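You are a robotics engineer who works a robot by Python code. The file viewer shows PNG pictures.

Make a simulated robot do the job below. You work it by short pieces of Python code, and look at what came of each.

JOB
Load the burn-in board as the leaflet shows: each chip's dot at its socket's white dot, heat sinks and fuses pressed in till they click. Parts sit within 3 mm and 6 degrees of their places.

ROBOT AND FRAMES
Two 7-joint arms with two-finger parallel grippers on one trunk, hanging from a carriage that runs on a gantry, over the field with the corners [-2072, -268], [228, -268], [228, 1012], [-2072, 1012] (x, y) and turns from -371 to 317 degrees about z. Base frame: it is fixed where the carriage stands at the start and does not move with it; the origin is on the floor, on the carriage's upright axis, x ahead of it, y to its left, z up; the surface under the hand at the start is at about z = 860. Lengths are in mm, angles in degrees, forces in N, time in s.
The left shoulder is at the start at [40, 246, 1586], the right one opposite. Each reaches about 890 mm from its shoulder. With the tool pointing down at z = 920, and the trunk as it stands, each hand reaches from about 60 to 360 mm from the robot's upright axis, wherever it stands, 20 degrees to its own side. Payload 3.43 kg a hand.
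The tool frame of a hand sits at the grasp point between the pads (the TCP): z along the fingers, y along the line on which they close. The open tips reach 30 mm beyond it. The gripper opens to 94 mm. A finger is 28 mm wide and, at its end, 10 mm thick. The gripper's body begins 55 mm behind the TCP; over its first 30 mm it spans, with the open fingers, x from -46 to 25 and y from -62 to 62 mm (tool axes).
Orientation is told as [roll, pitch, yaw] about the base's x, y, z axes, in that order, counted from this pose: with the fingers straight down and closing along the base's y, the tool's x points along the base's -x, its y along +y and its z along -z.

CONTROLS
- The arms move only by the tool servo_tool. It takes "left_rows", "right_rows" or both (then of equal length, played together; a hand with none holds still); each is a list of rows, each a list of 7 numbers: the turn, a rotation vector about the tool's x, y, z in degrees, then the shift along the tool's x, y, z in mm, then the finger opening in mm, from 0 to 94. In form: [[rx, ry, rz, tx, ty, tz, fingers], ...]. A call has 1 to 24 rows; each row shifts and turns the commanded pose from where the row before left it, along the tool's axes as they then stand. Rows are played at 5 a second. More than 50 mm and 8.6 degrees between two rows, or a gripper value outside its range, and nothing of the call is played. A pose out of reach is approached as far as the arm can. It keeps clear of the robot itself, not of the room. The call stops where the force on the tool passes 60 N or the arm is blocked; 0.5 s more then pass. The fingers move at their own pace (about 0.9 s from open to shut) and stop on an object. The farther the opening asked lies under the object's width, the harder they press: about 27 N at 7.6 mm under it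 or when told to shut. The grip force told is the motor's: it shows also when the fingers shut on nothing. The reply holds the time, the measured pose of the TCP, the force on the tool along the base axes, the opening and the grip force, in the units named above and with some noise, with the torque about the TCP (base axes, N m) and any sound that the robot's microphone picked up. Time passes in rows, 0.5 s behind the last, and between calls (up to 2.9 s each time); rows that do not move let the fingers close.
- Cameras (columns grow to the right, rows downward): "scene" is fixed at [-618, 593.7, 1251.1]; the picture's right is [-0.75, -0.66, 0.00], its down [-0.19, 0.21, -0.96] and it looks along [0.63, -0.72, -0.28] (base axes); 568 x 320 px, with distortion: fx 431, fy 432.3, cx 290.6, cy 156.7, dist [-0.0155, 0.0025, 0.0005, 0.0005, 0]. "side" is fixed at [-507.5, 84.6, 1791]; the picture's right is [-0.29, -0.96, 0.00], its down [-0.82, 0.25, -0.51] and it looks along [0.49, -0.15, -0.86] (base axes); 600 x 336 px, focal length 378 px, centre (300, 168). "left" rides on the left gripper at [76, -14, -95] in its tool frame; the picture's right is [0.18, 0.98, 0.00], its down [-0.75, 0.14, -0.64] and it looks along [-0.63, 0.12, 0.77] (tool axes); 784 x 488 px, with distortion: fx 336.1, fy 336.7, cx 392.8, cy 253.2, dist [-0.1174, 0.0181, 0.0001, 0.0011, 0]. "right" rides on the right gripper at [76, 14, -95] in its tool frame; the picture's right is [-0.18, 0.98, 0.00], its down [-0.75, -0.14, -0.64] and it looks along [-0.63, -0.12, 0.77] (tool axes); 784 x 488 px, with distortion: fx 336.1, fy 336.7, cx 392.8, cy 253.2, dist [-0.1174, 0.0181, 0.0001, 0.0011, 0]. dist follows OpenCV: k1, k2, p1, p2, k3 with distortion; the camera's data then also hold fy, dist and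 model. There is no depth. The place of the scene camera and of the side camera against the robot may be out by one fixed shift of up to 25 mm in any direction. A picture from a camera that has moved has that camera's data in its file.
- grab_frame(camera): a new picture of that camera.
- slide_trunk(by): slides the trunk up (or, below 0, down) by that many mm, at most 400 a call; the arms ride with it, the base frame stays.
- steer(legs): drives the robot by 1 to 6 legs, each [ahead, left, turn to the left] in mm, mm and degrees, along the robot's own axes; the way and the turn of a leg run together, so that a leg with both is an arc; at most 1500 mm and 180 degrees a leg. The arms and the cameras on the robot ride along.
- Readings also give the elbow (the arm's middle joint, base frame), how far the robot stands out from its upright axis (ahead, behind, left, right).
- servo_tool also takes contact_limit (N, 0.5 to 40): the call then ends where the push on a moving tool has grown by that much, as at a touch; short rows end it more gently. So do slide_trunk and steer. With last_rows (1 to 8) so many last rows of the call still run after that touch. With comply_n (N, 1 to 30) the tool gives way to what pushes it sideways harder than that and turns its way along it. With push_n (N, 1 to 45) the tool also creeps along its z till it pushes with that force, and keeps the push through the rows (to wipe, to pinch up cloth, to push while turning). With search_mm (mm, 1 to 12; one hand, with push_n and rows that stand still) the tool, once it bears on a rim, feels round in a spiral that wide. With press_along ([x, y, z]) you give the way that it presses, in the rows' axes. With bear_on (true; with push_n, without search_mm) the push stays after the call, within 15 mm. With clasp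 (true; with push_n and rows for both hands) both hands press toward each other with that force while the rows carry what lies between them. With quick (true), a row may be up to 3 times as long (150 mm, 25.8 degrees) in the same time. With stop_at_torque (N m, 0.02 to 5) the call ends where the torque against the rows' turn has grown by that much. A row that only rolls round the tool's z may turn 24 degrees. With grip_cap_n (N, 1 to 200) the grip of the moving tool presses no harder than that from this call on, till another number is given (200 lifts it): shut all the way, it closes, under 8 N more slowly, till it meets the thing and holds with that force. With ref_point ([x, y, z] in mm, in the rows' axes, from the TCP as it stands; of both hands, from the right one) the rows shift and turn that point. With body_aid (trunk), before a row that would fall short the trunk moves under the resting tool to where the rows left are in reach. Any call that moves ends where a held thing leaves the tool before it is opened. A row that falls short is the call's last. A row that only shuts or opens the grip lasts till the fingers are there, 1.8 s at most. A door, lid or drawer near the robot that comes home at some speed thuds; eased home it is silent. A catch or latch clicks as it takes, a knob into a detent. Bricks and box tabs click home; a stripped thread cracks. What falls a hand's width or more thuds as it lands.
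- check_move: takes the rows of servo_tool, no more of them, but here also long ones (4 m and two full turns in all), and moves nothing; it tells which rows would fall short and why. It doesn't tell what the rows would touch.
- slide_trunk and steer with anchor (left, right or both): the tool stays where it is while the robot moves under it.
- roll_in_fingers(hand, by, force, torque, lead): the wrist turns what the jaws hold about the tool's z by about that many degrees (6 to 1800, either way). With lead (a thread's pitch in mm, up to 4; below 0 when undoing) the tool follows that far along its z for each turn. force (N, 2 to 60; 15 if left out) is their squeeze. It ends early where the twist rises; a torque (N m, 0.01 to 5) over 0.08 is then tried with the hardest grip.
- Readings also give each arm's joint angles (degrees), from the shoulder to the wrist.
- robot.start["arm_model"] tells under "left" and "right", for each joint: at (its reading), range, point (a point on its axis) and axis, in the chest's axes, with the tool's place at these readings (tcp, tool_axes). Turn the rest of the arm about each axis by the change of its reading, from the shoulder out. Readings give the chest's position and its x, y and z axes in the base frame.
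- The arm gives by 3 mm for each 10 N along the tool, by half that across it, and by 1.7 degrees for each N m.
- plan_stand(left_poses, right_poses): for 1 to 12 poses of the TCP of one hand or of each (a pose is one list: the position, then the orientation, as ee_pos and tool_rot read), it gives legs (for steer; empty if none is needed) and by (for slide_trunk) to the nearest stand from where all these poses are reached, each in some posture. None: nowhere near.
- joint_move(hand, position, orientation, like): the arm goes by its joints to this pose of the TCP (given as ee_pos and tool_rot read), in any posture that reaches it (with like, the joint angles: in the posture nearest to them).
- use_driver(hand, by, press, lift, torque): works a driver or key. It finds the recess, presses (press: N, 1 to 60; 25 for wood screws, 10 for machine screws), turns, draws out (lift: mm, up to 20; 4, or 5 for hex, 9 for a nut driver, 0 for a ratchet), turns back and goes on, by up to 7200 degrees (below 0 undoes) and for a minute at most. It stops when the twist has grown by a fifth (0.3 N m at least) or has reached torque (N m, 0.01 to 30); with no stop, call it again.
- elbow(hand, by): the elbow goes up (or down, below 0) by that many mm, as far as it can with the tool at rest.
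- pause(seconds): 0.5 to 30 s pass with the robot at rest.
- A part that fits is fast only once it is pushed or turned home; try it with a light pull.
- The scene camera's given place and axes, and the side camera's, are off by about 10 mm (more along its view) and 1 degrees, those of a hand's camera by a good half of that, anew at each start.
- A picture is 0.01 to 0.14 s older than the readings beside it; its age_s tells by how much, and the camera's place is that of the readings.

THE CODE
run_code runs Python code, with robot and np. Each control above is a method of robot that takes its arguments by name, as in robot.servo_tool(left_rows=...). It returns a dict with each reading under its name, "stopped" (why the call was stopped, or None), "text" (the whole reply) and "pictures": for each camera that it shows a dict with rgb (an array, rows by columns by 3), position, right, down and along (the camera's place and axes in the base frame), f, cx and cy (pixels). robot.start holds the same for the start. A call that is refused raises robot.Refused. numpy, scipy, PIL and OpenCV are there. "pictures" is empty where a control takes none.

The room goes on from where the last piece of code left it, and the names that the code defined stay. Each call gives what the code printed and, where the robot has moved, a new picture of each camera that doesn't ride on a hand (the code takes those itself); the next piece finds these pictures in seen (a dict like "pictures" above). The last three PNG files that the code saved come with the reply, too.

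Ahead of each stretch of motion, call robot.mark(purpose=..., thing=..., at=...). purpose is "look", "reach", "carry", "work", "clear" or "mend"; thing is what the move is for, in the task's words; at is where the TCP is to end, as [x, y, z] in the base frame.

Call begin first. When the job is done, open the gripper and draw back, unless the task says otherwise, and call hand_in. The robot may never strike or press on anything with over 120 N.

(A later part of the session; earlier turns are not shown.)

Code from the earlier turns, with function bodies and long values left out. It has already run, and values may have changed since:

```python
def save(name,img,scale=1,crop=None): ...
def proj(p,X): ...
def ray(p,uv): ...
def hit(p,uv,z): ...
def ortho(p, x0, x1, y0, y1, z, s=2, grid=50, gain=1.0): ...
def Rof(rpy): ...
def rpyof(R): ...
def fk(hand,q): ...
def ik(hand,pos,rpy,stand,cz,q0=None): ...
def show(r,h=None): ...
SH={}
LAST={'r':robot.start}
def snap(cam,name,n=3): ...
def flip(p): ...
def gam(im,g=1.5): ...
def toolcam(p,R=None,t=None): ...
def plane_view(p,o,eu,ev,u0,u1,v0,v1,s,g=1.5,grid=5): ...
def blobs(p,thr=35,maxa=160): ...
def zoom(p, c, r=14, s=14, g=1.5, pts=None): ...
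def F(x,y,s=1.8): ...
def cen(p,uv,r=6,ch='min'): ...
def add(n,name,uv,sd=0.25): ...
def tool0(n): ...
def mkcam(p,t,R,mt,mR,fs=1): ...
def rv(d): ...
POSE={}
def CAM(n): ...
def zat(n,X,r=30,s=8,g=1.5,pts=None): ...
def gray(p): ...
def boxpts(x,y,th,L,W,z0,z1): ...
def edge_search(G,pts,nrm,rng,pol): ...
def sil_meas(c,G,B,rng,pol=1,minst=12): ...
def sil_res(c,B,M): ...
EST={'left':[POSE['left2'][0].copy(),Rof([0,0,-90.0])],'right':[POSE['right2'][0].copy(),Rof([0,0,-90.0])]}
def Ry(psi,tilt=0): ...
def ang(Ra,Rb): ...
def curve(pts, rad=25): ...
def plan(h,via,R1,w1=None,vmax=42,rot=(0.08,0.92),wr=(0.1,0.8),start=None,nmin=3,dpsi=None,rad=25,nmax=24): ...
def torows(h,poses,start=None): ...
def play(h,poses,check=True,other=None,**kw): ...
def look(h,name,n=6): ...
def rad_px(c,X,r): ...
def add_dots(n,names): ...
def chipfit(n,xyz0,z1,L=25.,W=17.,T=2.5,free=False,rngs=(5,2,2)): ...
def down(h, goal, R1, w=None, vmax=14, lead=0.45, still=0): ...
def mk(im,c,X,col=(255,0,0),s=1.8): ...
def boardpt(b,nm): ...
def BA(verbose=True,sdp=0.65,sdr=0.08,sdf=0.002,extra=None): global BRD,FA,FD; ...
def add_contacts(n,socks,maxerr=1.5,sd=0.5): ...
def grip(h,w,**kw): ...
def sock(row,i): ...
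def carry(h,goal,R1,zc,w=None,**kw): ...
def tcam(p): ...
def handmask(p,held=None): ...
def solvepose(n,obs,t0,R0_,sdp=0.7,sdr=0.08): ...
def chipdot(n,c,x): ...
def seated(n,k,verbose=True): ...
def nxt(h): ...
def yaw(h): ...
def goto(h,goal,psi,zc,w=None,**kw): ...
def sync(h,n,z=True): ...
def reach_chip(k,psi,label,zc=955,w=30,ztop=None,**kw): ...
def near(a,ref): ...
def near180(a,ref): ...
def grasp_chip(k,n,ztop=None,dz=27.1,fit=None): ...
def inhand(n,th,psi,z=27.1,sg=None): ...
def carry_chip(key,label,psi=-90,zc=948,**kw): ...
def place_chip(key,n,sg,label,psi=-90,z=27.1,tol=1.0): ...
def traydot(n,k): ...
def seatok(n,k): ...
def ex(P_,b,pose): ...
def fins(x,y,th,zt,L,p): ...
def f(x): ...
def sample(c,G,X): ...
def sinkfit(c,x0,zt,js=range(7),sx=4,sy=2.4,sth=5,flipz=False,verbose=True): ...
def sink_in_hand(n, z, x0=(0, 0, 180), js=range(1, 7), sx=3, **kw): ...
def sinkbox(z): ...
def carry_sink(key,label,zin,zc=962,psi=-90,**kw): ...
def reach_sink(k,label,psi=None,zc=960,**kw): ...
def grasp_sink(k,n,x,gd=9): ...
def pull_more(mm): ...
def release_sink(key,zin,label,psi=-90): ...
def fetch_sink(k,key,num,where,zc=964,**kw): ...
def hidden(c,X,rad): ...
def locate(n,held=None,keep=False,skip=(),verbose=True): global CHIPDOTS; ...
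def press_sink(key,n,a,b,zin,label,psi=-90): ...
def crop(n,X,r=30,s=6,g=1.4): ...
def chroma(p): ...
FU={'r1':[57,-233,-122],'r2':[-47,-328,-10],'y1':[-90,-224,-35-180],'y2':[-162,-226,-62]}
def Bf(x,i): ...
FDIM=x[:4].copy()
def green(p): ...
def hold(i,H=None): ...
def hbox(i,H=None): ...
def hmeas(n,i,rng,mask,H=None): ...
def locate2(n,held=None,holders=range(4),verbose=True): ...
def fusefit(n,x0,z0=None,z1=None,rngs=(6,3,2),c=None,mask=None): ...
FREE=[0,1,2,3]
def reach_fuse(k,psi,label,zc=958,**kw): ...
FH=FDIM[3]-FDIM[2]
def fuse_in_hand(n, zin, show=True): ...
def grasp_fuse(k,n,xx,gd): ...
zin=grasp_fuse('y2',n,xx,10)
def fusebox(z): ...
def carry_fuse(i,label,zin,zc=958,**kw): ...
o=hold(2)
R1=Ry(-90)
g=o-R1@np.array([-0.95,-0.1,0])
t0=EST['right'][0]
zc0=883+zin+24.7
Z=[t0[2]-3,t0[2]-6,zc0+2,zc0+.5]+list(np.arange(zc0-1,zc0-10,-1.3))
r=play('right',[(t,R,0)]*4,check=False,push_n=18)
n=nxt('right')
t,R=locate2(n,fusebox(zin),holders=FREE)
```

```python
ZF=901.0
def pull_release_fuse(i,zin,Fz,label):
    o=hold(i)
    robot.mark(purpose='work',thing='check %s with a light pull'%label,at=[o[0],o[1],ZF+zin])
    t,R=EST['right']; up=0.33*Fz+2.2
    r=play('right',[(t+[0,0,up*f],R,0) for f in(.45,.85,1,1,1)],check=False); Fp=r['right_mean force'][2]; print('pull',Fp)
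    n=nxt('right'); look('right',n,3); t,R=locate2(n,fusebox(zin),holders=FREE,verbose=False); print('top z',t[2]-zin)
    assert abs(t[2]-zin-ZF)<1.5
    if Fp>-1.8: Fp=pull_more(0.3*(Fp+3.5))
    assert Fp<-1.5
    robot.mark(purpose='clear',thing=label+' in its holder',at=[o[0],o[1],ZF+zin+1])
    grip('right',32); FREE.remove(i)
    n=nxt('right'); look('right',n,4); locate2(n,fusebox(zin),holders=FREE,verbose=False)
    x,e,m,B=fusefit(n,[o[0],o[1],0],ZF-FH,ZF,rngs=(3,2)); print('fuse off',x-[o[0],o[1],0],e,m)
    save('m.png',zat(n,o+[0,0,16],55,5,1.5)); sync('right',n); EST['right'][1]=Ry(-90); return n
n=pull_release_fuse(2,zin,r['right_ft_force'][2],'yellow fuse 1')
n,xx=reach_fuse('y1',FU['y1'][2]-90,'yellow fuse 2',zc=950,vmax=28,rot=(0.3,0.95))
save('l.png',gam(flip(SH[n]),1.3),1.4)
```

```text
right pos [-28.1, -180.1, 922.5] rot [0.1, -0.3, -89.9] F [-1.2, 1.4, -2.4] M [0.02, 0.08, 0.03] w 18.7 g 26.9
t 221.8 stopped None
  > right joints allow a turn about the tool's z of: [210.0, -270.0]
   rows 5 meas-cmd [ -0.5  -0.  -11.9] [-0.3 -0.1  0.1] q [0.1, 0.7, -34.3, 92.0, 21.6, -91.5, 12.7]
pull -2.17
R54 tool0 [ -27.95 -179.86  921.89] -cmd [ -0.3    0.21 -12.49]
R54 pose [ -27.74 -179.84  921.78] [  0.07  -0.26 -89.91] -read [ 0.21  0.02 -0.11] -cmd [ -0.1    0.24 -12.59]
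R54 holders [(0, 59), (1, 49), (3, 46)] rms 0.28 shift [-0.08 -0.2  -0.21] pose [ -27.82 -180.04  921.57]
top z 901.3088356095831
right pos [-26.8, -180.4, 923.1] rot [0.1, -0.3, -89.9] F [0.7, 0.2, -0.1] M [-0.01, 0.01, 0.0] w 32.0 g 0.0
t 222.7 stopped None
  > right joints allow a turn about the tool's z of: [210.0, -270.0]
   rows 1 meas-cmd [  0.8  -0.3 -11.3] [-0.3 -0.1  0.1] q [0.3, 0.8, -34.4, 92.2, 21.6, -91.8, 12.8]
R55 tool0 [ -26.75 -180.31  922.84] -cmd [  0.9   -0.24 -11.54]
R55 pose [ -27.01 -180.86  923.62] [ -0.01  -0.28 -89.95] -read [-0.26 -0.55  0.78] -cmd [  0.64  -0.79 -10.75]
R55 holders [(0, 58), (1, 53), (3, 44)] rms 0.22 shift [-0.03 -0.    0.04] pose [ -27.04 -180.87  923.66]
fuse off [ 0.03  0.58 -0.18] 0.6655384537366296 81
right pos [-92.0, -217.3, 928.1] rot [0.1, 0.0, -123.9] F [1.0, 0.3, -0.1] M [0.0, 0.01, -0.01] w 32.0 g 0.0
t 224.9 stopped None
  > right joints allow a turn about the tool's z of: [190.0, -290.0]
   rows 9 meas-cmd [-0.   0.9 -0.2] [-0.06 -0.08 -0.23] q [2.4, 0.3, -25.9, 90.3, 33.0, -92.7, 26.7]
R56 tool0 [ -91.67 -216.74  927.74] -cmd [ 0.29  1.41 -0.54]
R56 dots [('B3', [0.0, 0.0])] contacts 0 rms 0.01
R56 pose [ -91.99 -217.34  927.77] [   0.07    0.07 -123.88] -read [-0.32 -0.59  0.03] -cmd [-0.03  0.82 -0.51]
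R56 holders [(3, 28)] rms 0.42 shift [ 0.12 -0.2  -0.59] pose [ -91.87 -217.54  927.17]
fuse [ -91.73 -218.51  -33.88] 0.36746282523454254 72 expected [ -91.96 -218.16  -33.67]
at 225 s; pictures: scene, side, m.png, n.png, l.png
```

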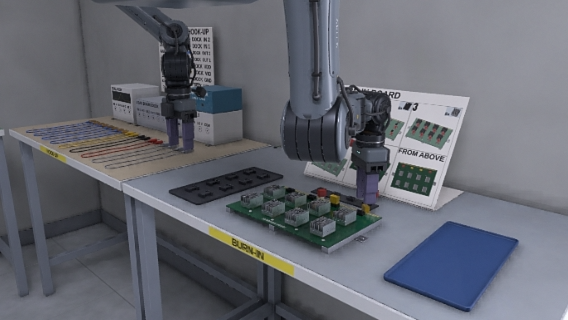

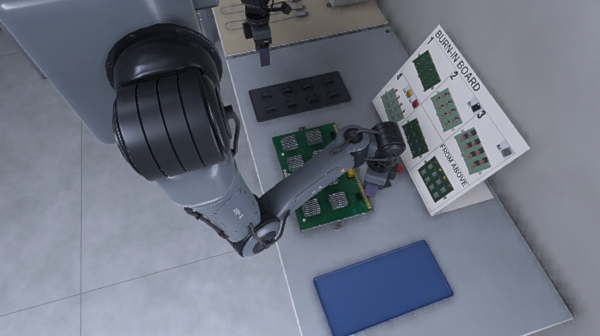

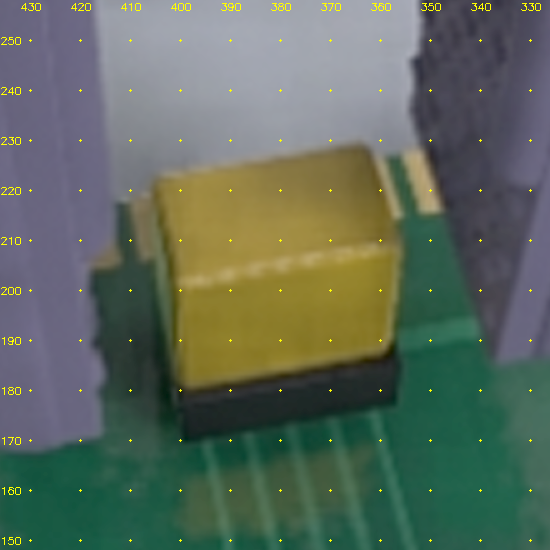

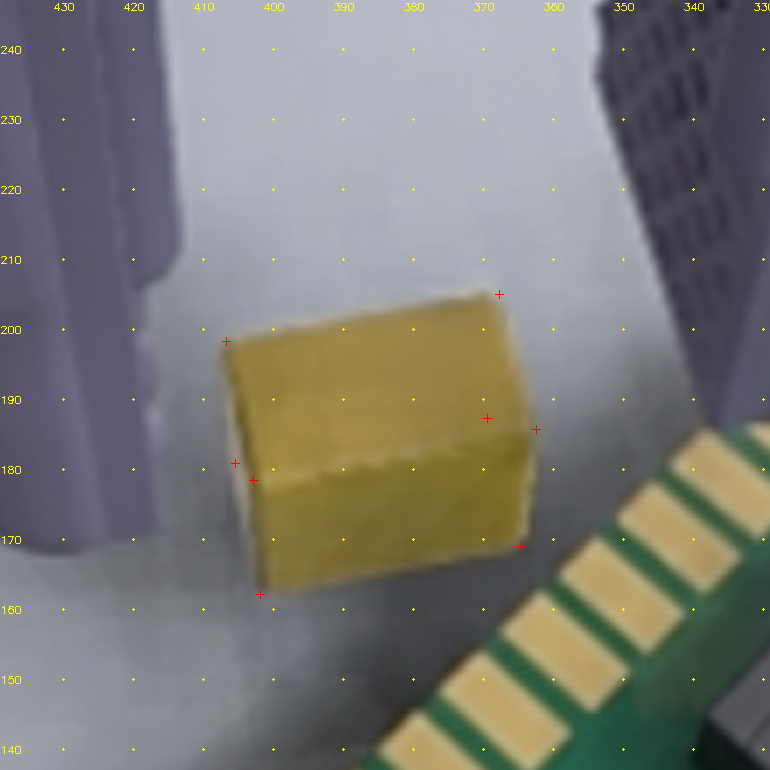

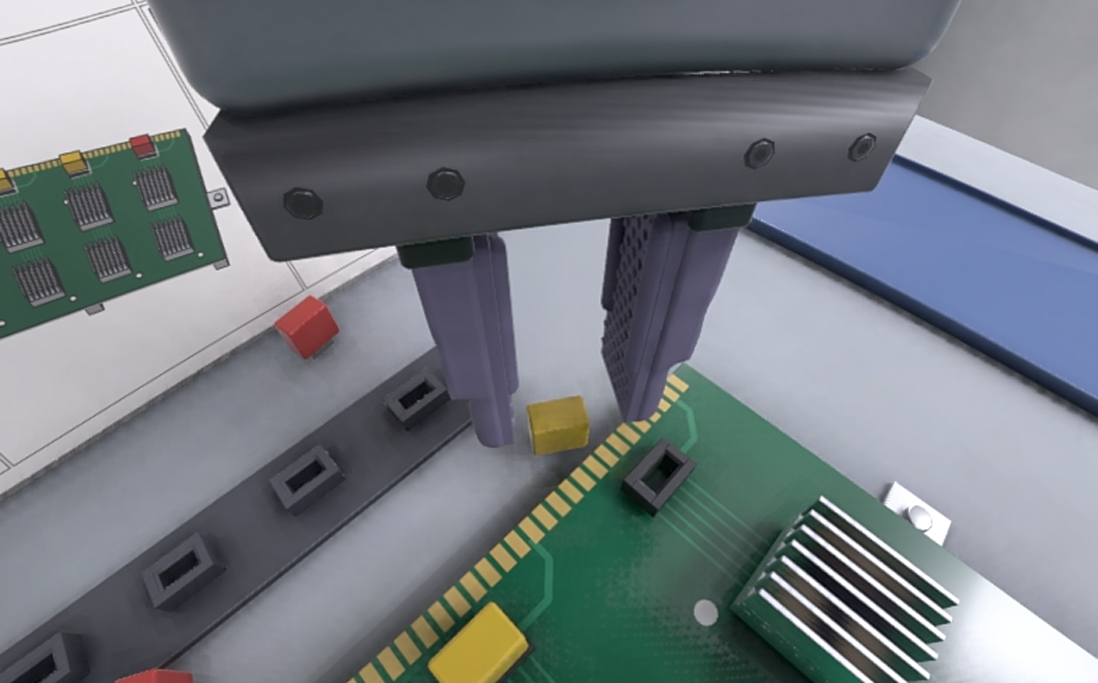

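```python
zin=grasp_fuse('y1',n,xx,7.3)
n,d=carry_fuse(1,'yellow fuse 2 to the second holder',zin,zc=962)
```

```text
right pos [-92.9, -217.3, 906.6] rot [0.0, 0.0, -123.8] F [0.1, -0.6, -0.6] M [-0.04, -0.05, 0.01] w 32.0 g 0.1
t 226.0 stopped None
  > right joints allow a turn about the tool's z of: [90.0, -360.0]
   rows 4 meas-cmd [-1.2  1.2 -0.4] [-0.    0.    0.08] q [2.1, -1.6, -23.6, 86.5, 31.9, -89.0, 25.6]
R57 tool0 [ -93.14 -217.64  906.45] -cmd [-1.42  0.86 -0.53]
R57 pose [ -92.82 -218.28  906.26] [  -0.02    0.07 -123.8 ] -read [ 0.33 -0.63 -0.19] -cmd [-1.09  0.23 -0.72]
R57 holders [(3, 33)] rms 0.3 shift [ 0.1  -0.28 -0.24] pose [ -92.72 -218.56  906.02]
before closing [ 0.41  0.58 89.75] 0.5001327177385544 83
right pos [-92.9, -217.4, 906.6] rot [0.0, 0.0, -123.8] F [0.2, -0.6, -0.3] M [0.03, 0.05, -0.02] w 19.0 g 27.2
t 226.8 stopped None
  > right joints allow a turn about the tool's z of: [90.0, -360.0]
   rows 1 meas-cmd [-1.2  1.1 -0.4] [-0.    0.    0.08] q [2.1, -1.6, -23.7, 86.5, 31.9, -89.0, 25.6]
R58 tool0 [ -93.14 -217.69  906.5 ] -cmd [-1.42  0.81 -0.48]
R58 fuse in hand: far top, near top, near bottom [0.56 0.04 0.48] strength [58.  5. 45.]
zin 22.22055026845362
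right pos [44.3, -179.5, 940.3] rot [0.1, -0.4, -89.9] F [-0.1, 0.6, -0.2] M [-0.01, 0.0, -0.03] w 18.9 g 27.3
t 228.9 stopped None
  > right joints allow a turn about the tool's z of: [110.0, -280.0]
   rows 9 meas-cmd [0.4 1.7 0.4] [-0.4 -0.1  0.1] q [5.6, -3.1, -42.9, 87.5, 22.5, -93.7, 20.5]
R59 tool0 [  43.4  -179.49  940.05] -cmd [-0.55  1.7   0.13]
R59 dots [('B2', [0.1, 0.1]), ('B3', [-0.1, -0.1])] contacts 0 rms 0.1
R59 pose [  43.34 -180.06  940.59] [  0.08  -0.32 -89.91] -read [-0.06 -0.56  0.54] -cmd [-0.61  1.13  0.67]
R59 holders [(0, 41), (1, 23), (3, 34)] rms 0.2 shift [ 0.04 -0.16 -0.12] pose [  43.38 -180.22  940.47]
R59 fuse in hand: far top, near top, near bottom [0.6  0.07 1.4 ] strength [55. 22. 66.]
at 229 s; pictures: scene, side, n.png
```

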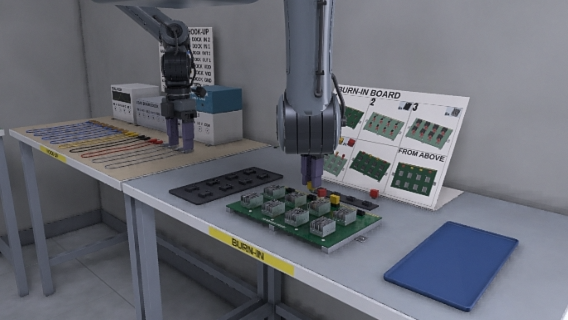

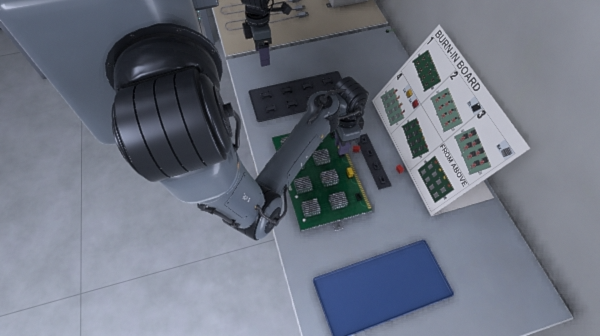

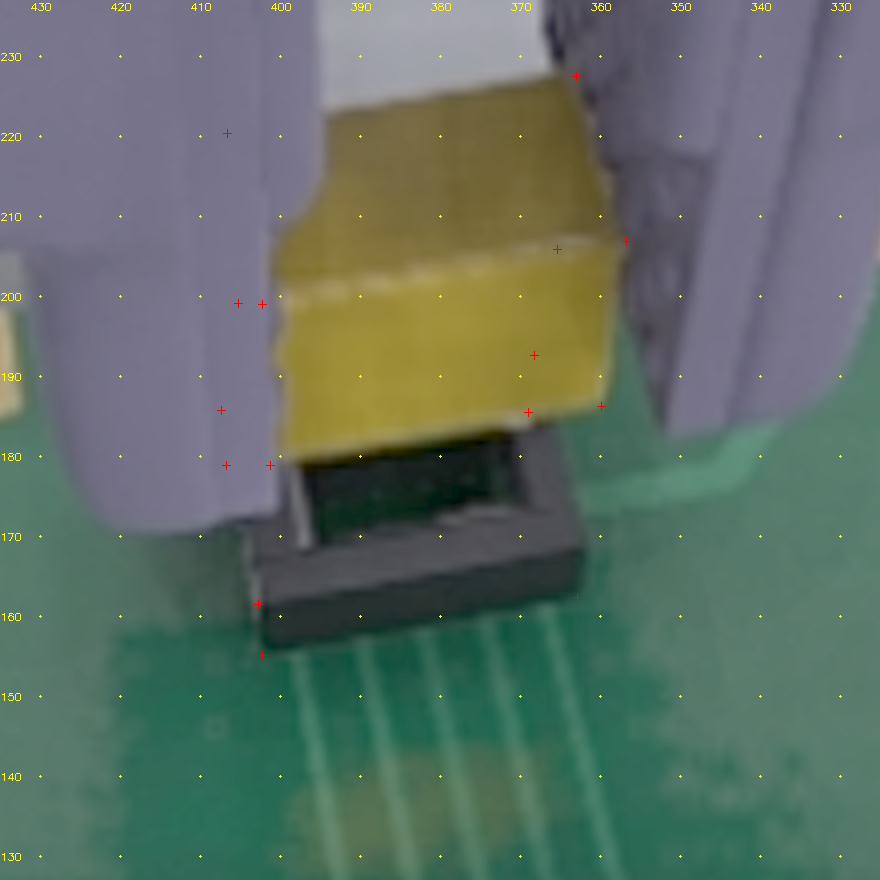

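```python
def press_fuse(i,n,dx,zin,label):
    o=hold(i); sync('right',n); R1=Ry(-90); g=o-R1@np.array([dx,-0.1,0]); t0=EST['right'][0]; zs=ZF+zin
    robot.mark(purpose='work',thing='press %s in till it clicks'%label,at=[g[0],g[1],zs])
    Z=[t0[2]-3,t0[2]-6.5]+list(np.linspace(t0[2]-6.5,zs-5.8,8)[1:])
    ps=[(np.r_[g[:2],z],R1,0) for z in Z]; ps.append(ps[-1])
    r=play('right',ps,contact_limit=25)
    assert r['stopped'] is None and 'snap' in r['text'],'no snap'
    return pull_release_fuse(i,zin,r['right_ft_force'][2],label)
n=press_fuse(1,n,0.55,zin,'yellow fuse 2')
n,xx=reach_fuse('r1',FU['r1'][2]+90,'red fuse 1',zc=952,vmax=28,rot=(0.25,0.95))
save('l.png',gam(flip(SH[n]),1.3),1.4)
```

```text
right pos [44.2, -182.1, 923.6] rot [0.0, 0.5, -89.8] F [-1.9, 5.7, 15.6] M [0.22, 0.1, -0.03] w 18.9 g 27.0
t 231.1 stopped None
  > right joints allow a turn about the tool's z of: [60.0, -360.0]
  > heard: snap
   rows 10 meas-cmd [ 0.2 -0.4  6.2] [0.5 0.  0.2] q [5.6, -4.7, -41.3, 83.6, 21.7, -91.4, 19.6]
right pos [44.1, -181.9, 923.7] rot [0.2, 0.3, -90.0] F [1.2, 1.1, -2.6] M [0.03, -0.06, 0.02] w 18.9 g 27.1
t 232.2 stopped None
  > right joints allow a turn about the tool's z of: [70.0, -290.0]
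   rows 5 meas-cmd [ 0.1 -0.2 -1.1] [ 0.3 -0.2 -0. ] q [5.4, -4.5, -41.3, 84.0, 21.7, -91.2, 19.7]
pull -2.87
R60 tool0 [  43.97 -181.65  923.38] -cmd [-0.08  0.09 -1.39]
R60 pose [  43.83 -181.91  923.71] [  0.1    0.35 -89.92] -read [-0.13 -0.26  0.34] -cmd [-0.22 -0.17 -1.06]
R60 holders [(0, 53), (3, 30)] rms 0.24 shift [-0.06 -0.09 -0.33] pose [  43.77 -182.    923.38]
top z 901.1581406900618
right pos [44.9, -181.9, 923.9] rot [0.2, 0.2, -90.0] F [0.1, -0.1, 0.2] M [0.01, -0.02, -0.04] w 31.8 g 0.0
t 233.2 stopped None
  > right joints allow a turn about the tool's z of: [70.0, -290.0]
   rows 1 meas-cmd [ 0.9 -0.2 -0.9] [ 0.2 -0.2 -0. ] q [5.5, -4.5, -41.3, 84.0, 21.8, -91.3, 19.7]
R61 tool0 [  44.42 -181.88  923.79] -cmd [ 0.37 -0.14 -0.98]
R61 pose [  43.84 -182.08  924.45] [  0.1    0.3  -89.94] -read [-0.58 -0.2   0.65] -cmd [-0.21 -0.34 -0.32]
R61 holders [(0, 60), (3, 30)] rms 0.2 shift [-0.12 -0.12 -0.44] pose [  43.72 -182.2   924.01]
fuse off [-0.46  0.45  0.09] 0.6428449026027279 81
right pos [49.1, -231.6, 927.9] rot [0.0, 0.1, -22.4] F [-0.1, 0.8, 0.3] M [0.0, -0.01, 0.0] w 31.8 g 0.0
t 236.3 stopped None
  > right joints allow a turn about the tool's z of: [60.0, -290.0]
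   rows 14 meas-cmd [-1.4 -0.  -0.4] [0.04 0.09 0.07] q [12.0, -7.5, -32.1, 75.7, -10.8, -89.9, -23.9]
R62 tool0 [  49.83 -231.68  927.68] -cmd [-0.66 -0.09 -0.6 ]
R62 dots [('B0', [-0.1, 0.0]), ('B1', [0.1, -0.0])] contacts 0 rms 0.05
R62 pose [  50.07 -231.8   927.86] [ -0.02   0.12 -22.43] -read [ 0.24 -0.12  0.18] -cmd [-0.42 -0.21 -0.42]
R62 holders [(0, 28)] rms 0.18 shift [0.19 0.01 0.07] pose [  50.26 -231.8   927.93]
fuse [  50.49 -231.34 -113.03] 0.3572954020951008 72 expected [  50.49 -231.59 -112.47]
at 236 s; pictures: scene, side, m.png, n.png, l.png
```

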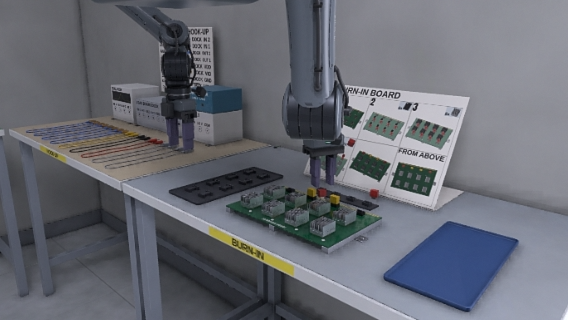

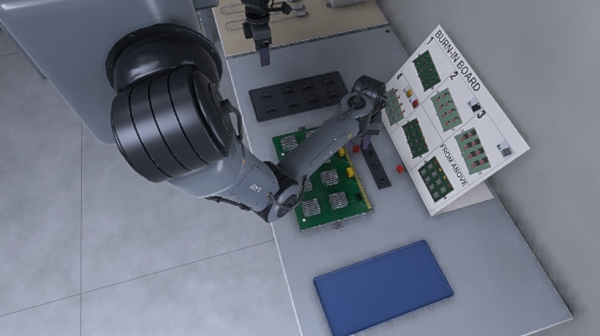

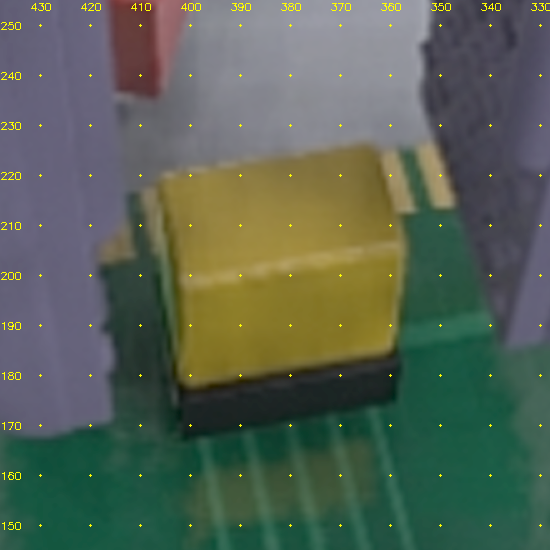

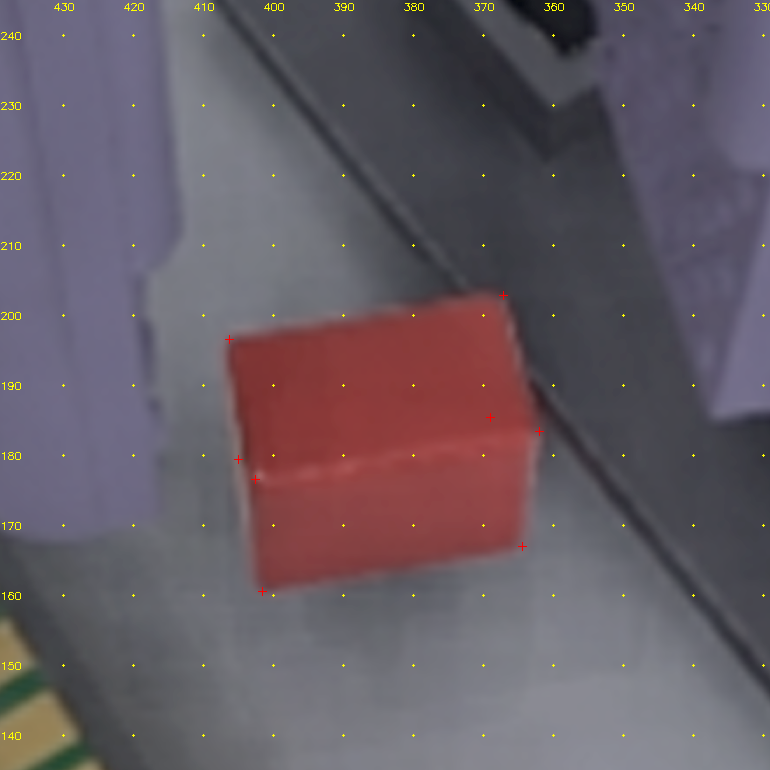

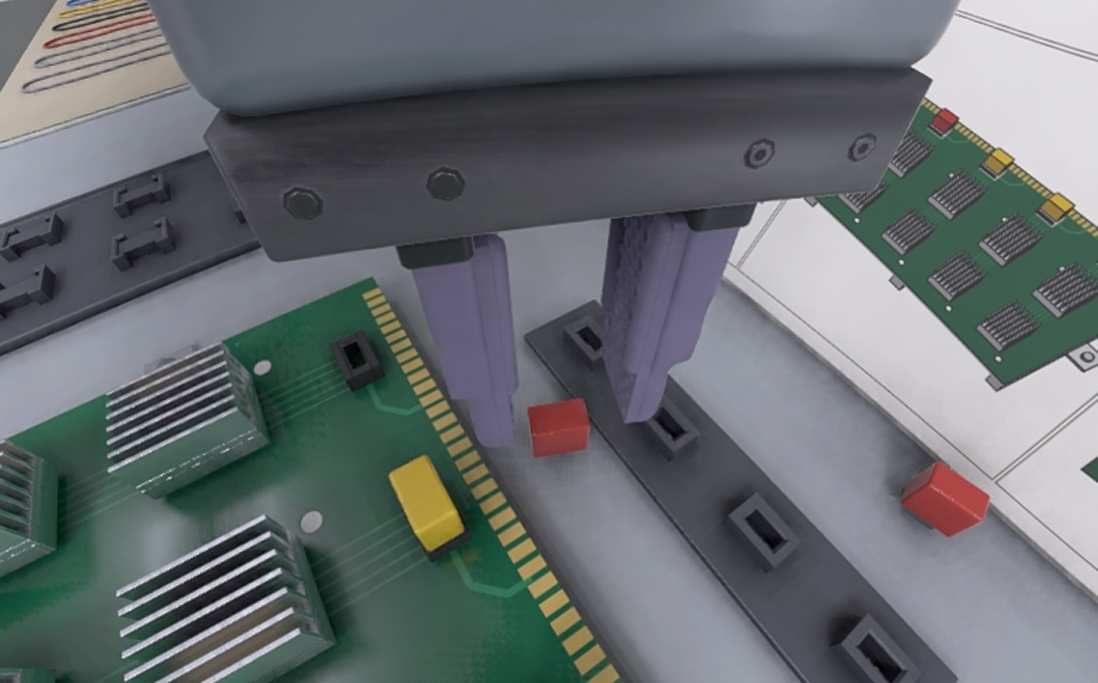

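```python
zin=grasp_fuse('r1',n,xx,7.5)
n,d=carry_fuse(0,'red fuse 1 to the left holder',zin,zc=960,rot=(0.22,0.92))
```

```text
right pos [50.8, -231.8, 907.0] rot [0.3, -0.2, -23.0] F [0.3, 0.1, 0.0] M [0.0, 0.0, 0.0] w 31.8 g 0.1
t 237.5 stopped None
  > right joints allow a turn about the tool's z of: [40.0, -280.0]
   rows 4 meas-cmd [ 0.3 -0.5  0.2] [ 0.2  -0.3   0.03] q [12.5, -7.7, -32.0, 71.7, -10.4, -86.4, -23.7]
R63 tool0 [  50.33 -231.78  907.2 ] -cmd [-0.16 -0.45  0.41]
R63 pose [  50.51 -231.44  907.21] [  0.33  -0.13 -23.08] -read [0.18 0.35 0.01] -cmd [ 0.02 -0.1   0.42]
R63 holders [(0, 35)] rms 0.16 shift [ 0.22 -0.    0.01] pose [  50.73 -231.44  907.22]
before closing [ 0.45 -0.26 90.16] 0.4848849115667988 81
right pos [50.7, -231.8, 906.9] rot [0.3, -0.2, -23.0] F [0.3, -0.1, -0.3] M [0.03, -0.03, 0.01] w 19.0 g 26.5
t 238.3 stopped None
  > right joints allow a turn about the tool's z of: [40.0, -280.0]
   rows 1 meas-cmd [ 0.2 -0.5  0.1] [ 0.2  -0.3   0.03] q [12.5, -7.7, -32.0, 71.7, -10.4, -86.3, -23.7]
R64 tool0 [  50.23 -231.83  907.15] -cmd [-0.26 -0.5   0.36]
R64 fuse in hand: far top, near top, near bottom [-0.1  -0.43  0.03] strength [52. 14. 52.]
zin 22.71793609682163
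right pos [115.7, -180.0, 941.2] rot [0.1, 0.1, -90.0] F [1.0, -0.2, -0.1] M [0.0, -0.03, -0.04] w 19.0 g 27.3
t 243.9 stopped None
  > right joints allow a turn about the tool's z of: [50.0, -360.0]
   rows 14 meas-cmd [-0.2  1.2  0.8] [ 0.1 -0.1 -0. ] q [53.2, -5.2, -88.7, 63.1, -75.4, -34.2, 153.3]
R65 tool0 [ 115.38 -179.92  941.07] -cmd [-0.57  1.27  0.65]
R65 dots [('B1', [0.1, 0.0]), ('B2', [-0.1, 0.0])] contacts 0 rms 0.05
R65 pose [ 115.79 -180.3   941.21] [  0.13   0.16 -90.02] -read [ 0.41 -0.38  0.14] -cmd [-0.15  0.88  0.79]
R65 holders [(0, 23), (3, 15)] rms 0.15 shift [ 0.18 -0.01  0.27] pose [ 115.97 -180.31  941.48]
R65 fuse in hand: far top, near top, near bottom [-0.04 -0.87  0.28] strength [50. 25. 47.]
at 244 s; pictures: scene, side, n.png
```

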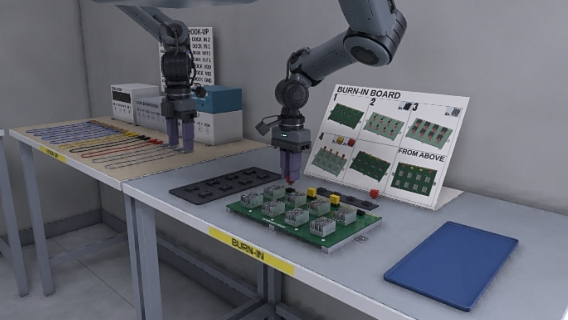

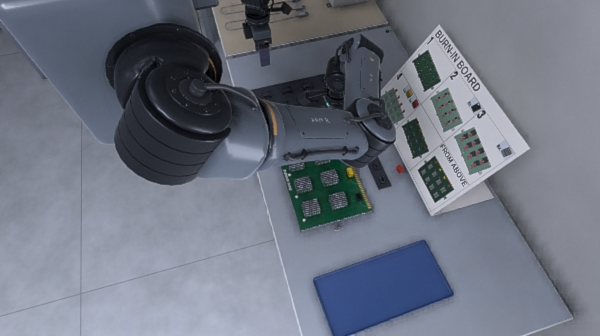

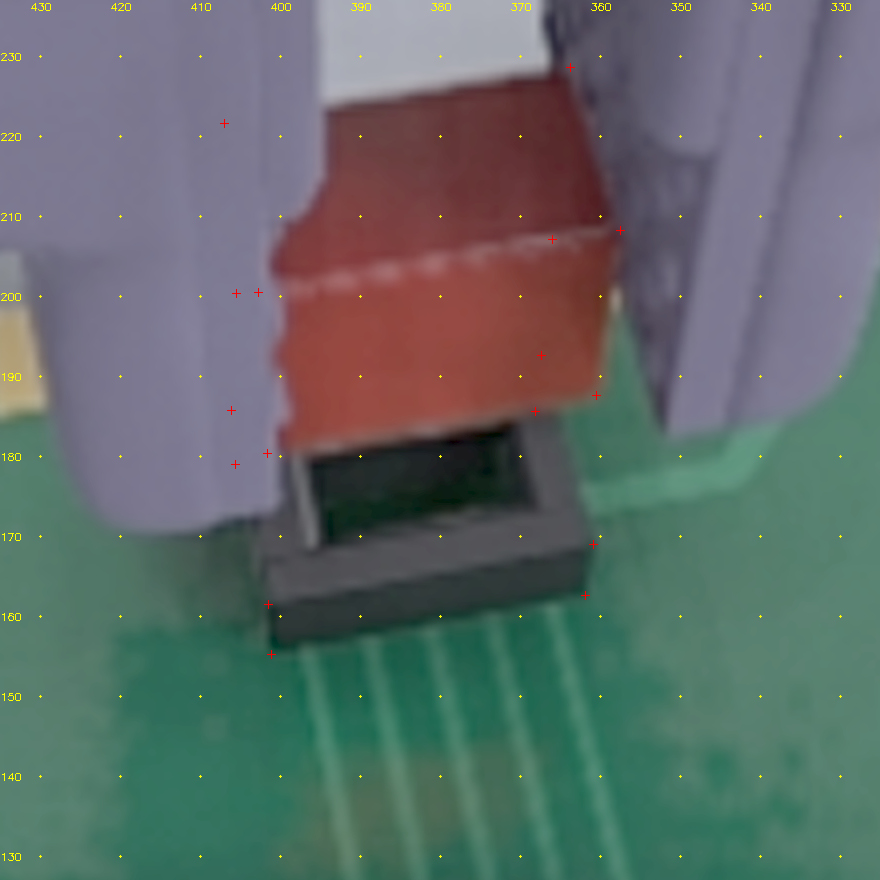

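```python
print(LAST['r']['right_elbow'])
def press_fuse2(i,n,dx,zin,label):
    o=hold(i); sync('right',n); R1=Ry(-90); dd=np.array([dx,-0.1,0]); g=o-R1@dd; t0=EST['right'][0]; zs=ZF+zin; zr=883+zin+24.7
    play('right',[(np.r_[g[:2],z],R1,0) for z in np.linspace(t0[2],zr+2.5,4)[1:]])
    n=nxt('right'); look('right',n,4); t,R=locate2(n,fusebox(zin),holders=FREE); e=(t+R@(dd+[0,0,zin+24])-o); print('peg off',e[:2])
    t0=EST['right'][0].copy(); g=t0-np.r_[e[:2]*0.8,0]; dz=t0[2]-t[2]
    robot.mark(purpose='work',thing='press %s in till it clicks'%label,at=[g[0],g[1],zs])
    Z=[t0[2]-0.8]+list(np.linspace(t0[2]-0.8,zs-5.8+dz,7)[1:])
    ps=[(np.r_[g[:2],z],R1,0) for z in Z]; ps.append(ps[-1])
    r=play('right',ps,contact_limit=25)
    assert r['stopped'] is None and 'snap' in r['text'],'no snap'
    return pull_release_fuse(i,zin,r['right_ft_force'][2],label)
n=press_fuse2(0,n,-0.05,zin,'red fuse 1')
x,y,th=FU['r2']; ps=carry('right',[x,y,FDIM[3]+44],Ry(th-90),955,32,vmax=40,rot=(0.15,0.92),rad=15)
print(robot.check_move(right_rows=torows('right',ps))['text'])
# leaflet's plane from its lower edge and upper corners
print(hit(CAM('left2'),[F(545,395),F(900,443)],860))
```

```text
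[-154.5, -110.6, 1274.6]
right pos [116.5, -181.1, 932.3] rot [0.1, 0.1, -89.9] F [0.9, 0.2, -0.2] M [-0.02, -0.02, -0.01] w 19.0 g 27.4
t 244.9 stopped None
  > right joints allow a turn about the tool's z of: [60.0, -240.0]
   rows 3 meas-cmd [ 0.5  0.  -0.6] [ 0.1 -0.1  0.1] q [52.7, -5.7, -89.2, 61.2, -73.8, -34.0, 151.6]
R66 tool0 [ 116.05 -181.53  932.52] -cmd [ 0.   -0.39 -0.4 ]
R66 dots [('B1', [0.1, 0.0]), ('B2', [-0.1, -0.1])] contacts 0 rms 0.07
R66 pose [ 116.72 -181.49  932.42] [  0.14   0.16 -89.96] -read [ 0.67  0.04 -0.1 ] -cmd [ 0.67 -0.35 -0.5 ]
R66 holders [(0, 17), (3, 16)] rms 0.18 shift [ 0.14 -0.01  0.19] pose [ 116.86 -181.49  932.61]
peg off [ 0.9  -0.22]
right pos [116.8, -180.7, 923.3] rot [0.2, 0.4, -89.8] F [-2.4, 4.7, 17.6] M [0.12, 0.13, -0.01] w 19.0 g 27.3
t 246.6 stopped None
  > right joints allow a turn about the tool's z of: [70.0, -360.0]
  > heard: snap
   rows 8 meas-cmd [1.5 0.3 5.1] [ 0.4 -0.2  0.2] q [52.1, -6.2, -89.7, 59.3, -72.4, -33.7, 149.7]
right pos [116.7, -180.3, 923.6] rot [0.2, -0.1, -90.0] F [2.7, 0.1, -6.4] M [-0.01, -0.08, 0.03] w 19.0 g 27.3
t 247.7 stopped None
  > right joints allow a turn about the tool's z of: [60.0, -360.0]
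   rows 5 meas-cmd [ 1.4  0.7 -2.6] [-0.1 -0.2  0. ] q [52.0, -5.8, -89.6, 60.2, -72.4, -34.4, 150.2]
pull -5.89
R67 tool0 [ 116.47 -180.58  923.69] -cmd [ 1.14  0.37 -2.55]
R67 pose [ 116.2  -181.26  924.07] [  0.19  -0.09 -89.98] -read [-0.27 -0.68  0.38] -cmd [ 0.87 -0.31 -2.17]
R67 holders [(3, 17)] rms 0.37 shift [ 0.03 -0.36  0.09] pose [ 116.23 -181.62  924.16]
top z 901.443679224244
right pos [115.2, -181.7, 923.9] rot [0.1, 0.0, -90.0] F [0.6, -0.6, -0.3] M [0.0, -0.01, 0.03] w 31.8 g 0.1
t 248.9 stopped None
  > right joints allow a turn about the tool's z of: [70.0, -360.0]
   rows 1 meas-cmd [-0.1 -0.7 -2.3] [ 0.  -0.1 -0. ] q [52.1, -5.8, -89.6, 60.0, -72.4, -34.2, 150.1]
R68 tool0 [ 114.73 -181.35  923.64] -cmd [-0.59 -0.39 -2.6 ]
R68 pose [ 114.82 -182.65  924.02] [  0.1   -0.   -90.02] -read [ 0.08 -1.3   0.38] -cmd [-0.51 -1.69 -2.22]
R68 holders [(3, 17)] rms 0.46 shift [-0.   -0.45  0.18] pose [ 114.82 -183.1   924.2 ]
fuse off [ 0.01 -0.54  0.35] 0.5429745717899369 82
every row is in reach
[[ 100.94 -354.4   860.  ]
 [-130.92 -355.73  860.  ]]
at 249 s; pictures: scene, side, m.png
```

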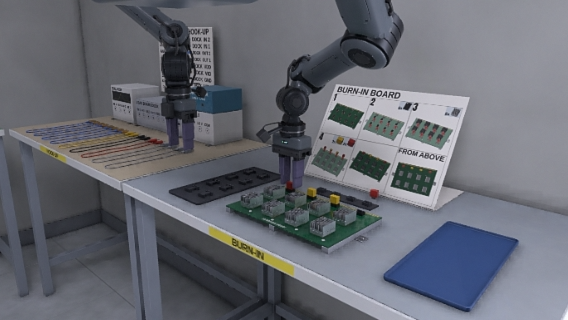

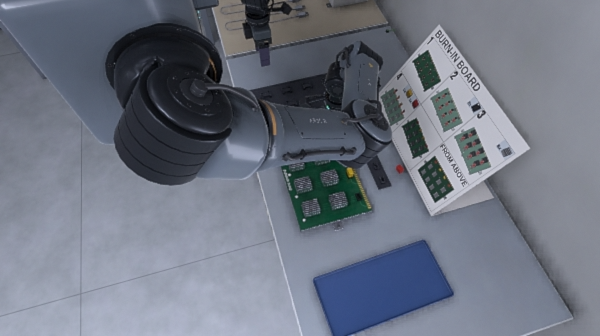

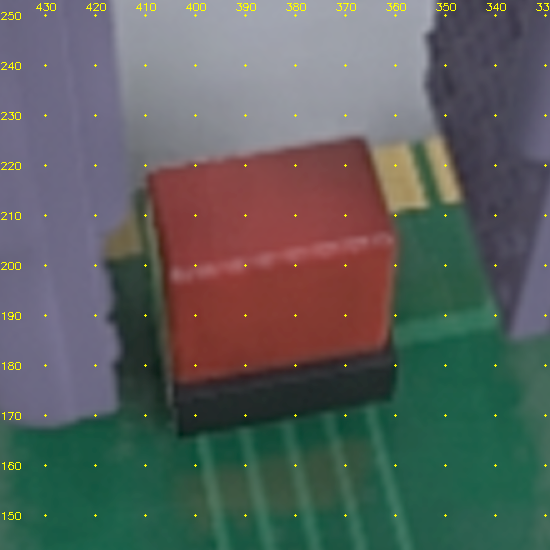

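```python
def tri(L):
    A=np.zeros((3,3));b=np.zeros(3)
    for c,uv in L:
        d=ray(c,np.array(uv,float)); M=np.eye(3)-np.outer(d,d); A+=M; b+=M@c['position']
    return np.linalg.solve(A,b)
tp=tri([(SH['scene0'],(469.5,96.7)),(SH['side0'],(529.5,148))]); bt=tri([(SH['scene0'],(434,209)),(SH['side0'],(431.5,215.5))])
print(tp,bt,tp-bt,np.degrees(np.arctan2(bt[1]-tp[1],tp[2]-bt[2])))
# the same from two hand views: far left corner of the board in the 'from above' panel
print(tri([(CAM('L3'),F(1307,55)),(CAM('L8'),F(1180,40)),(CAM('left1'),F(764,381,1.7))][::2]))
q,e,pts=ik('right',[-49,-325,905],[0,0,-77],(27.7,198,-90),1471,q0=LAST['r']['right_joint angles']); print(q.round(),pts.round())
```

```text
[-218.89 -541.14 1090.19] [-219.64 -385.74  826.95] [   0.75 -155.4   263.25] 30.55490997907213
[ -73.22 -398.18  950.08]
[ 55.   6. -81.  43. -66. -26. 105.] [[-146.  158. 1471.]
 [-218.  158. 1471.]
 [-229.   75. 1413.]
 [-222. -125. 1282.]
 [ -79. -341. 1165.]
 [ -49. -325. 1095.]
 [ -49. -325. 1040.]]
at 249 s; pictures: none, as the robot has not moved
```

```python
n,xx=reach_fuse('r2',FU['r2'][2]-90,'red fuse 2',zc=955,vmax=36)
print(LAST['r']['right_elbow'])
save('l.png',gam(flip(SH[n]),1.3),1.4)
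```

```text
right pos [-49.9, -323.2, 929.7] rot [0.0, -0.1, -77.2] F [0.6, -0.4, -0.1] M [0.0, -0.01, 0.02] w 31.8 g 0.0
t 251.4 stopped None
  > right joints allow a turn about the tool's z of: [190.0, -320.0]
   rows 10 meas-cmd [-0.7  2.3  1.4] [-0.1  -0.02 -0.07] q [60.5, 8.6, -89.5, 50.9, -67.5, -19.8, 115.5]
R69 tool0 [ -49.86 -323.17  929.42] -cmd [-0.66  2.29  1.14]
R69 pose [ -49.86 -323.17  929.42] [ -0.04  -0.15 -77.22] -read [0. 0. 0.] -cmd [-0.66  2.29  1.14]
fuse [ -49.49 -325.33   11.26] 0.2967927226703246 71 expected [ -49.2  -325.47   12.87]
[-235.5, -138.3, 1304.1]
at 251 s; pictures: scene, side, n.png, l.png
```

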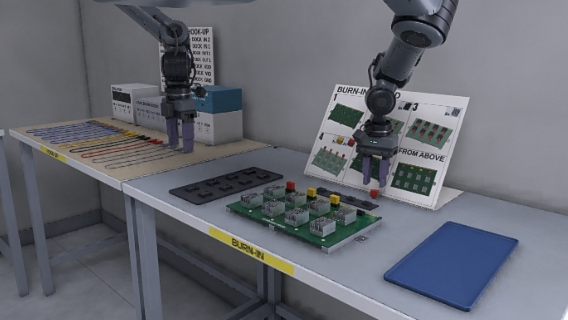

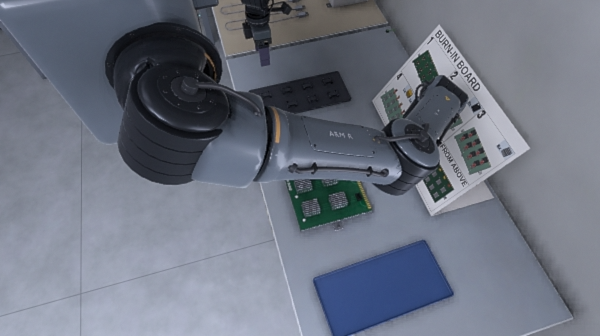

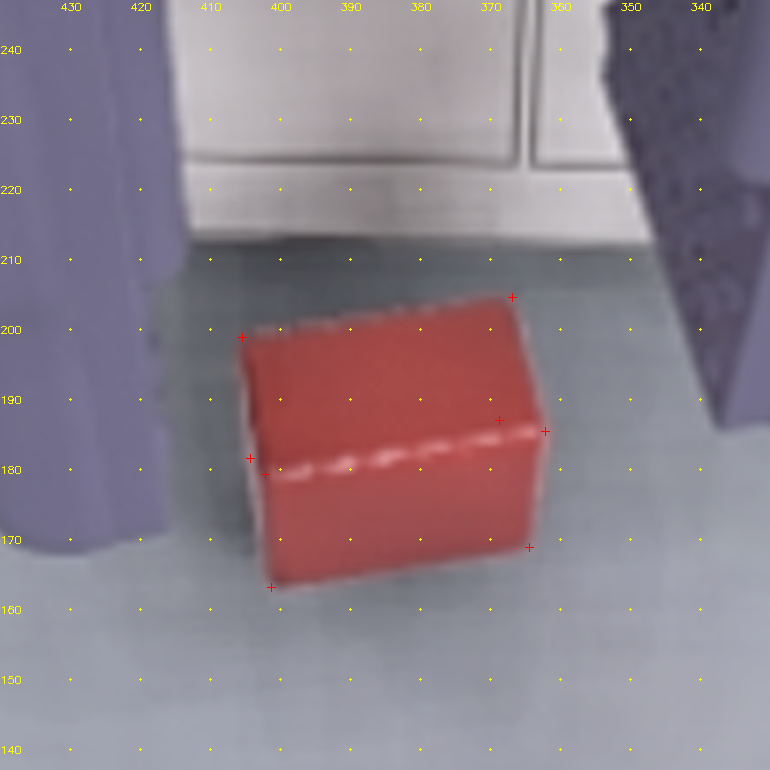

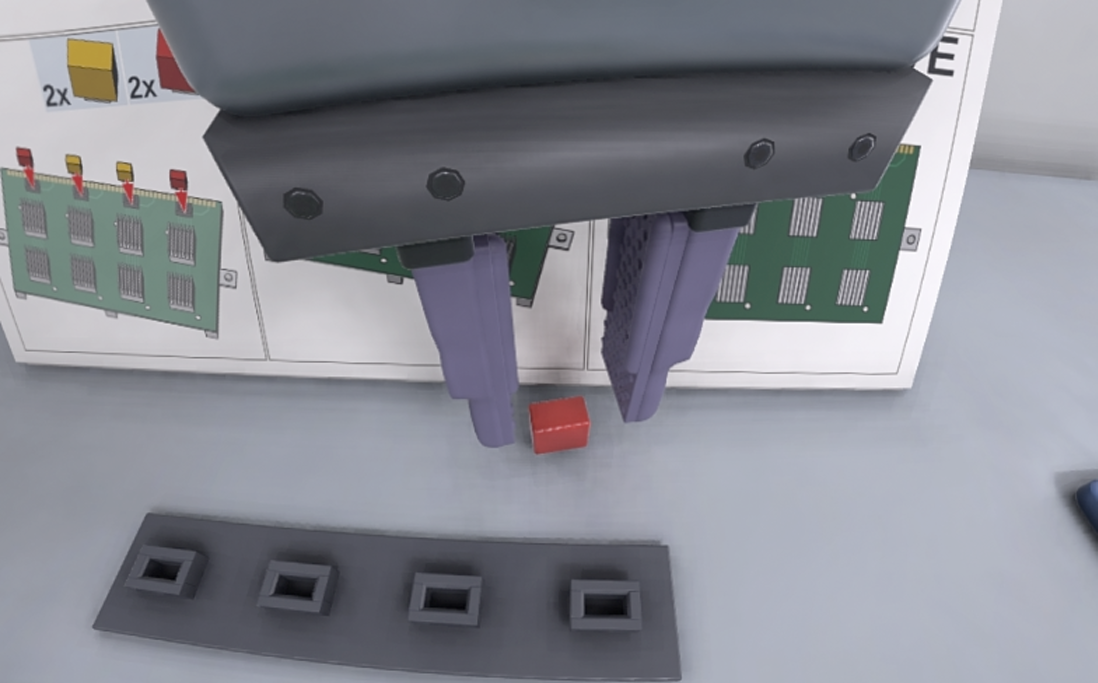

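```python
POSE[n][0][1]-=0.7
zin=grasp_fuse('r2',n,xx,9)
n,d=carry_fuse(3,'red fuse 2 to the right holder',zin,zc=956)
save('l.png',gam(flip(SH[n]),1.3),1.4)
```

```text
right pos [-48.4, -324.6, 904.2] rot [0.1, -0.1, -78.5] F [-0.6, 0.5, 0.1] M [0.0, -0.04, 0.0] w 31.8 g 0.0
t 252.7 stopped None
  > right joints allow a turn about the tool's z of: [190.0, -320.0]
   rows 5 meas-cmd [ 1.1  0.7 -1.1] [-0.08 -0.12  0.24] q [58.7, 5.7, -90.3, 44.1, -64.3, -18.8, 112.7]
R70 tool0 [ -48.06 -324.58  905.1 ] -cmd [ 1.43  0.75 -0.18]
R70 pose [ -48.06 -324.58  905.1 ] [ -0.04  -0.08 -78.53] -read [0. 0. 0.] -cmd [ 1.43  0.75 -0.18]
before closing [-0.25 -0.91 90.12] 0.6424377531573241 82
right pos [-48.4, -324.5, 904.2] rot [0.1, -0.1, -78.5] F [0.1, -0.4, 0.0] M [0.02, -0.01, -0.02] w 18.9 g 27.0
t 253.5 stopped None
  > right joints allow a turn about the tool's z of: [190.0, -320.0]
   rows 1 meas-cmd [ 1.1  0.8 -1.1] [-0.08 -0.12  0.24] q [58.7, 5.7, -90.3, 44.1, -64.2, -18.8, 112.7]
R71 tool0 [ -48.01 -324.48  905.05] -cmd [ 1.48  0.85 -0.23]
R71 fuse in hand: far top, near top, near bottom [-0.36 -1.17 -0.22] strength [41. 43. 53.]
zin 20.911311124473514
right pos [-98.6, -182.1, 938.9] rot [0.2, 0.3, -90.1] F [0.5, 0.0, -0.4] M [-0.01, -0.01, 0.04] w 18.9 g 27.0
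t 255.7 stopped None
  > right joints allow a turn about the tool's z of: [30.0, -340.0]
   rows 9 meas-cmd [ 1.5 -0.9  0.3] [ 0.3 -0.2 -0.1] q [53.8, 29.9, -90.0, 93.1, -71.8, -31.5, 148.1]
R72 tool0 [ -99.35 -181.64  939.38] -cmd [ 0.7  -0.44  0.76]
R72 pose [ -99.35 -181.64  939.38] [  0.12   0.31 -90.09] -read [0. 0. 0.] -cmd [ 0.7  -0.44  0.76]
R72 holders [(3, 27)] rms 0.38 shift [ 0.16 -0.13 -0.01] pose [ -99.19 -181.77  939.36]
R72 fuse in hand: far top, near top, near bottom [-0.15 -1.14 -0.02] strength [55. 41. 63.]
at 256 s; pictures: scene, side, n.png, l.png
```

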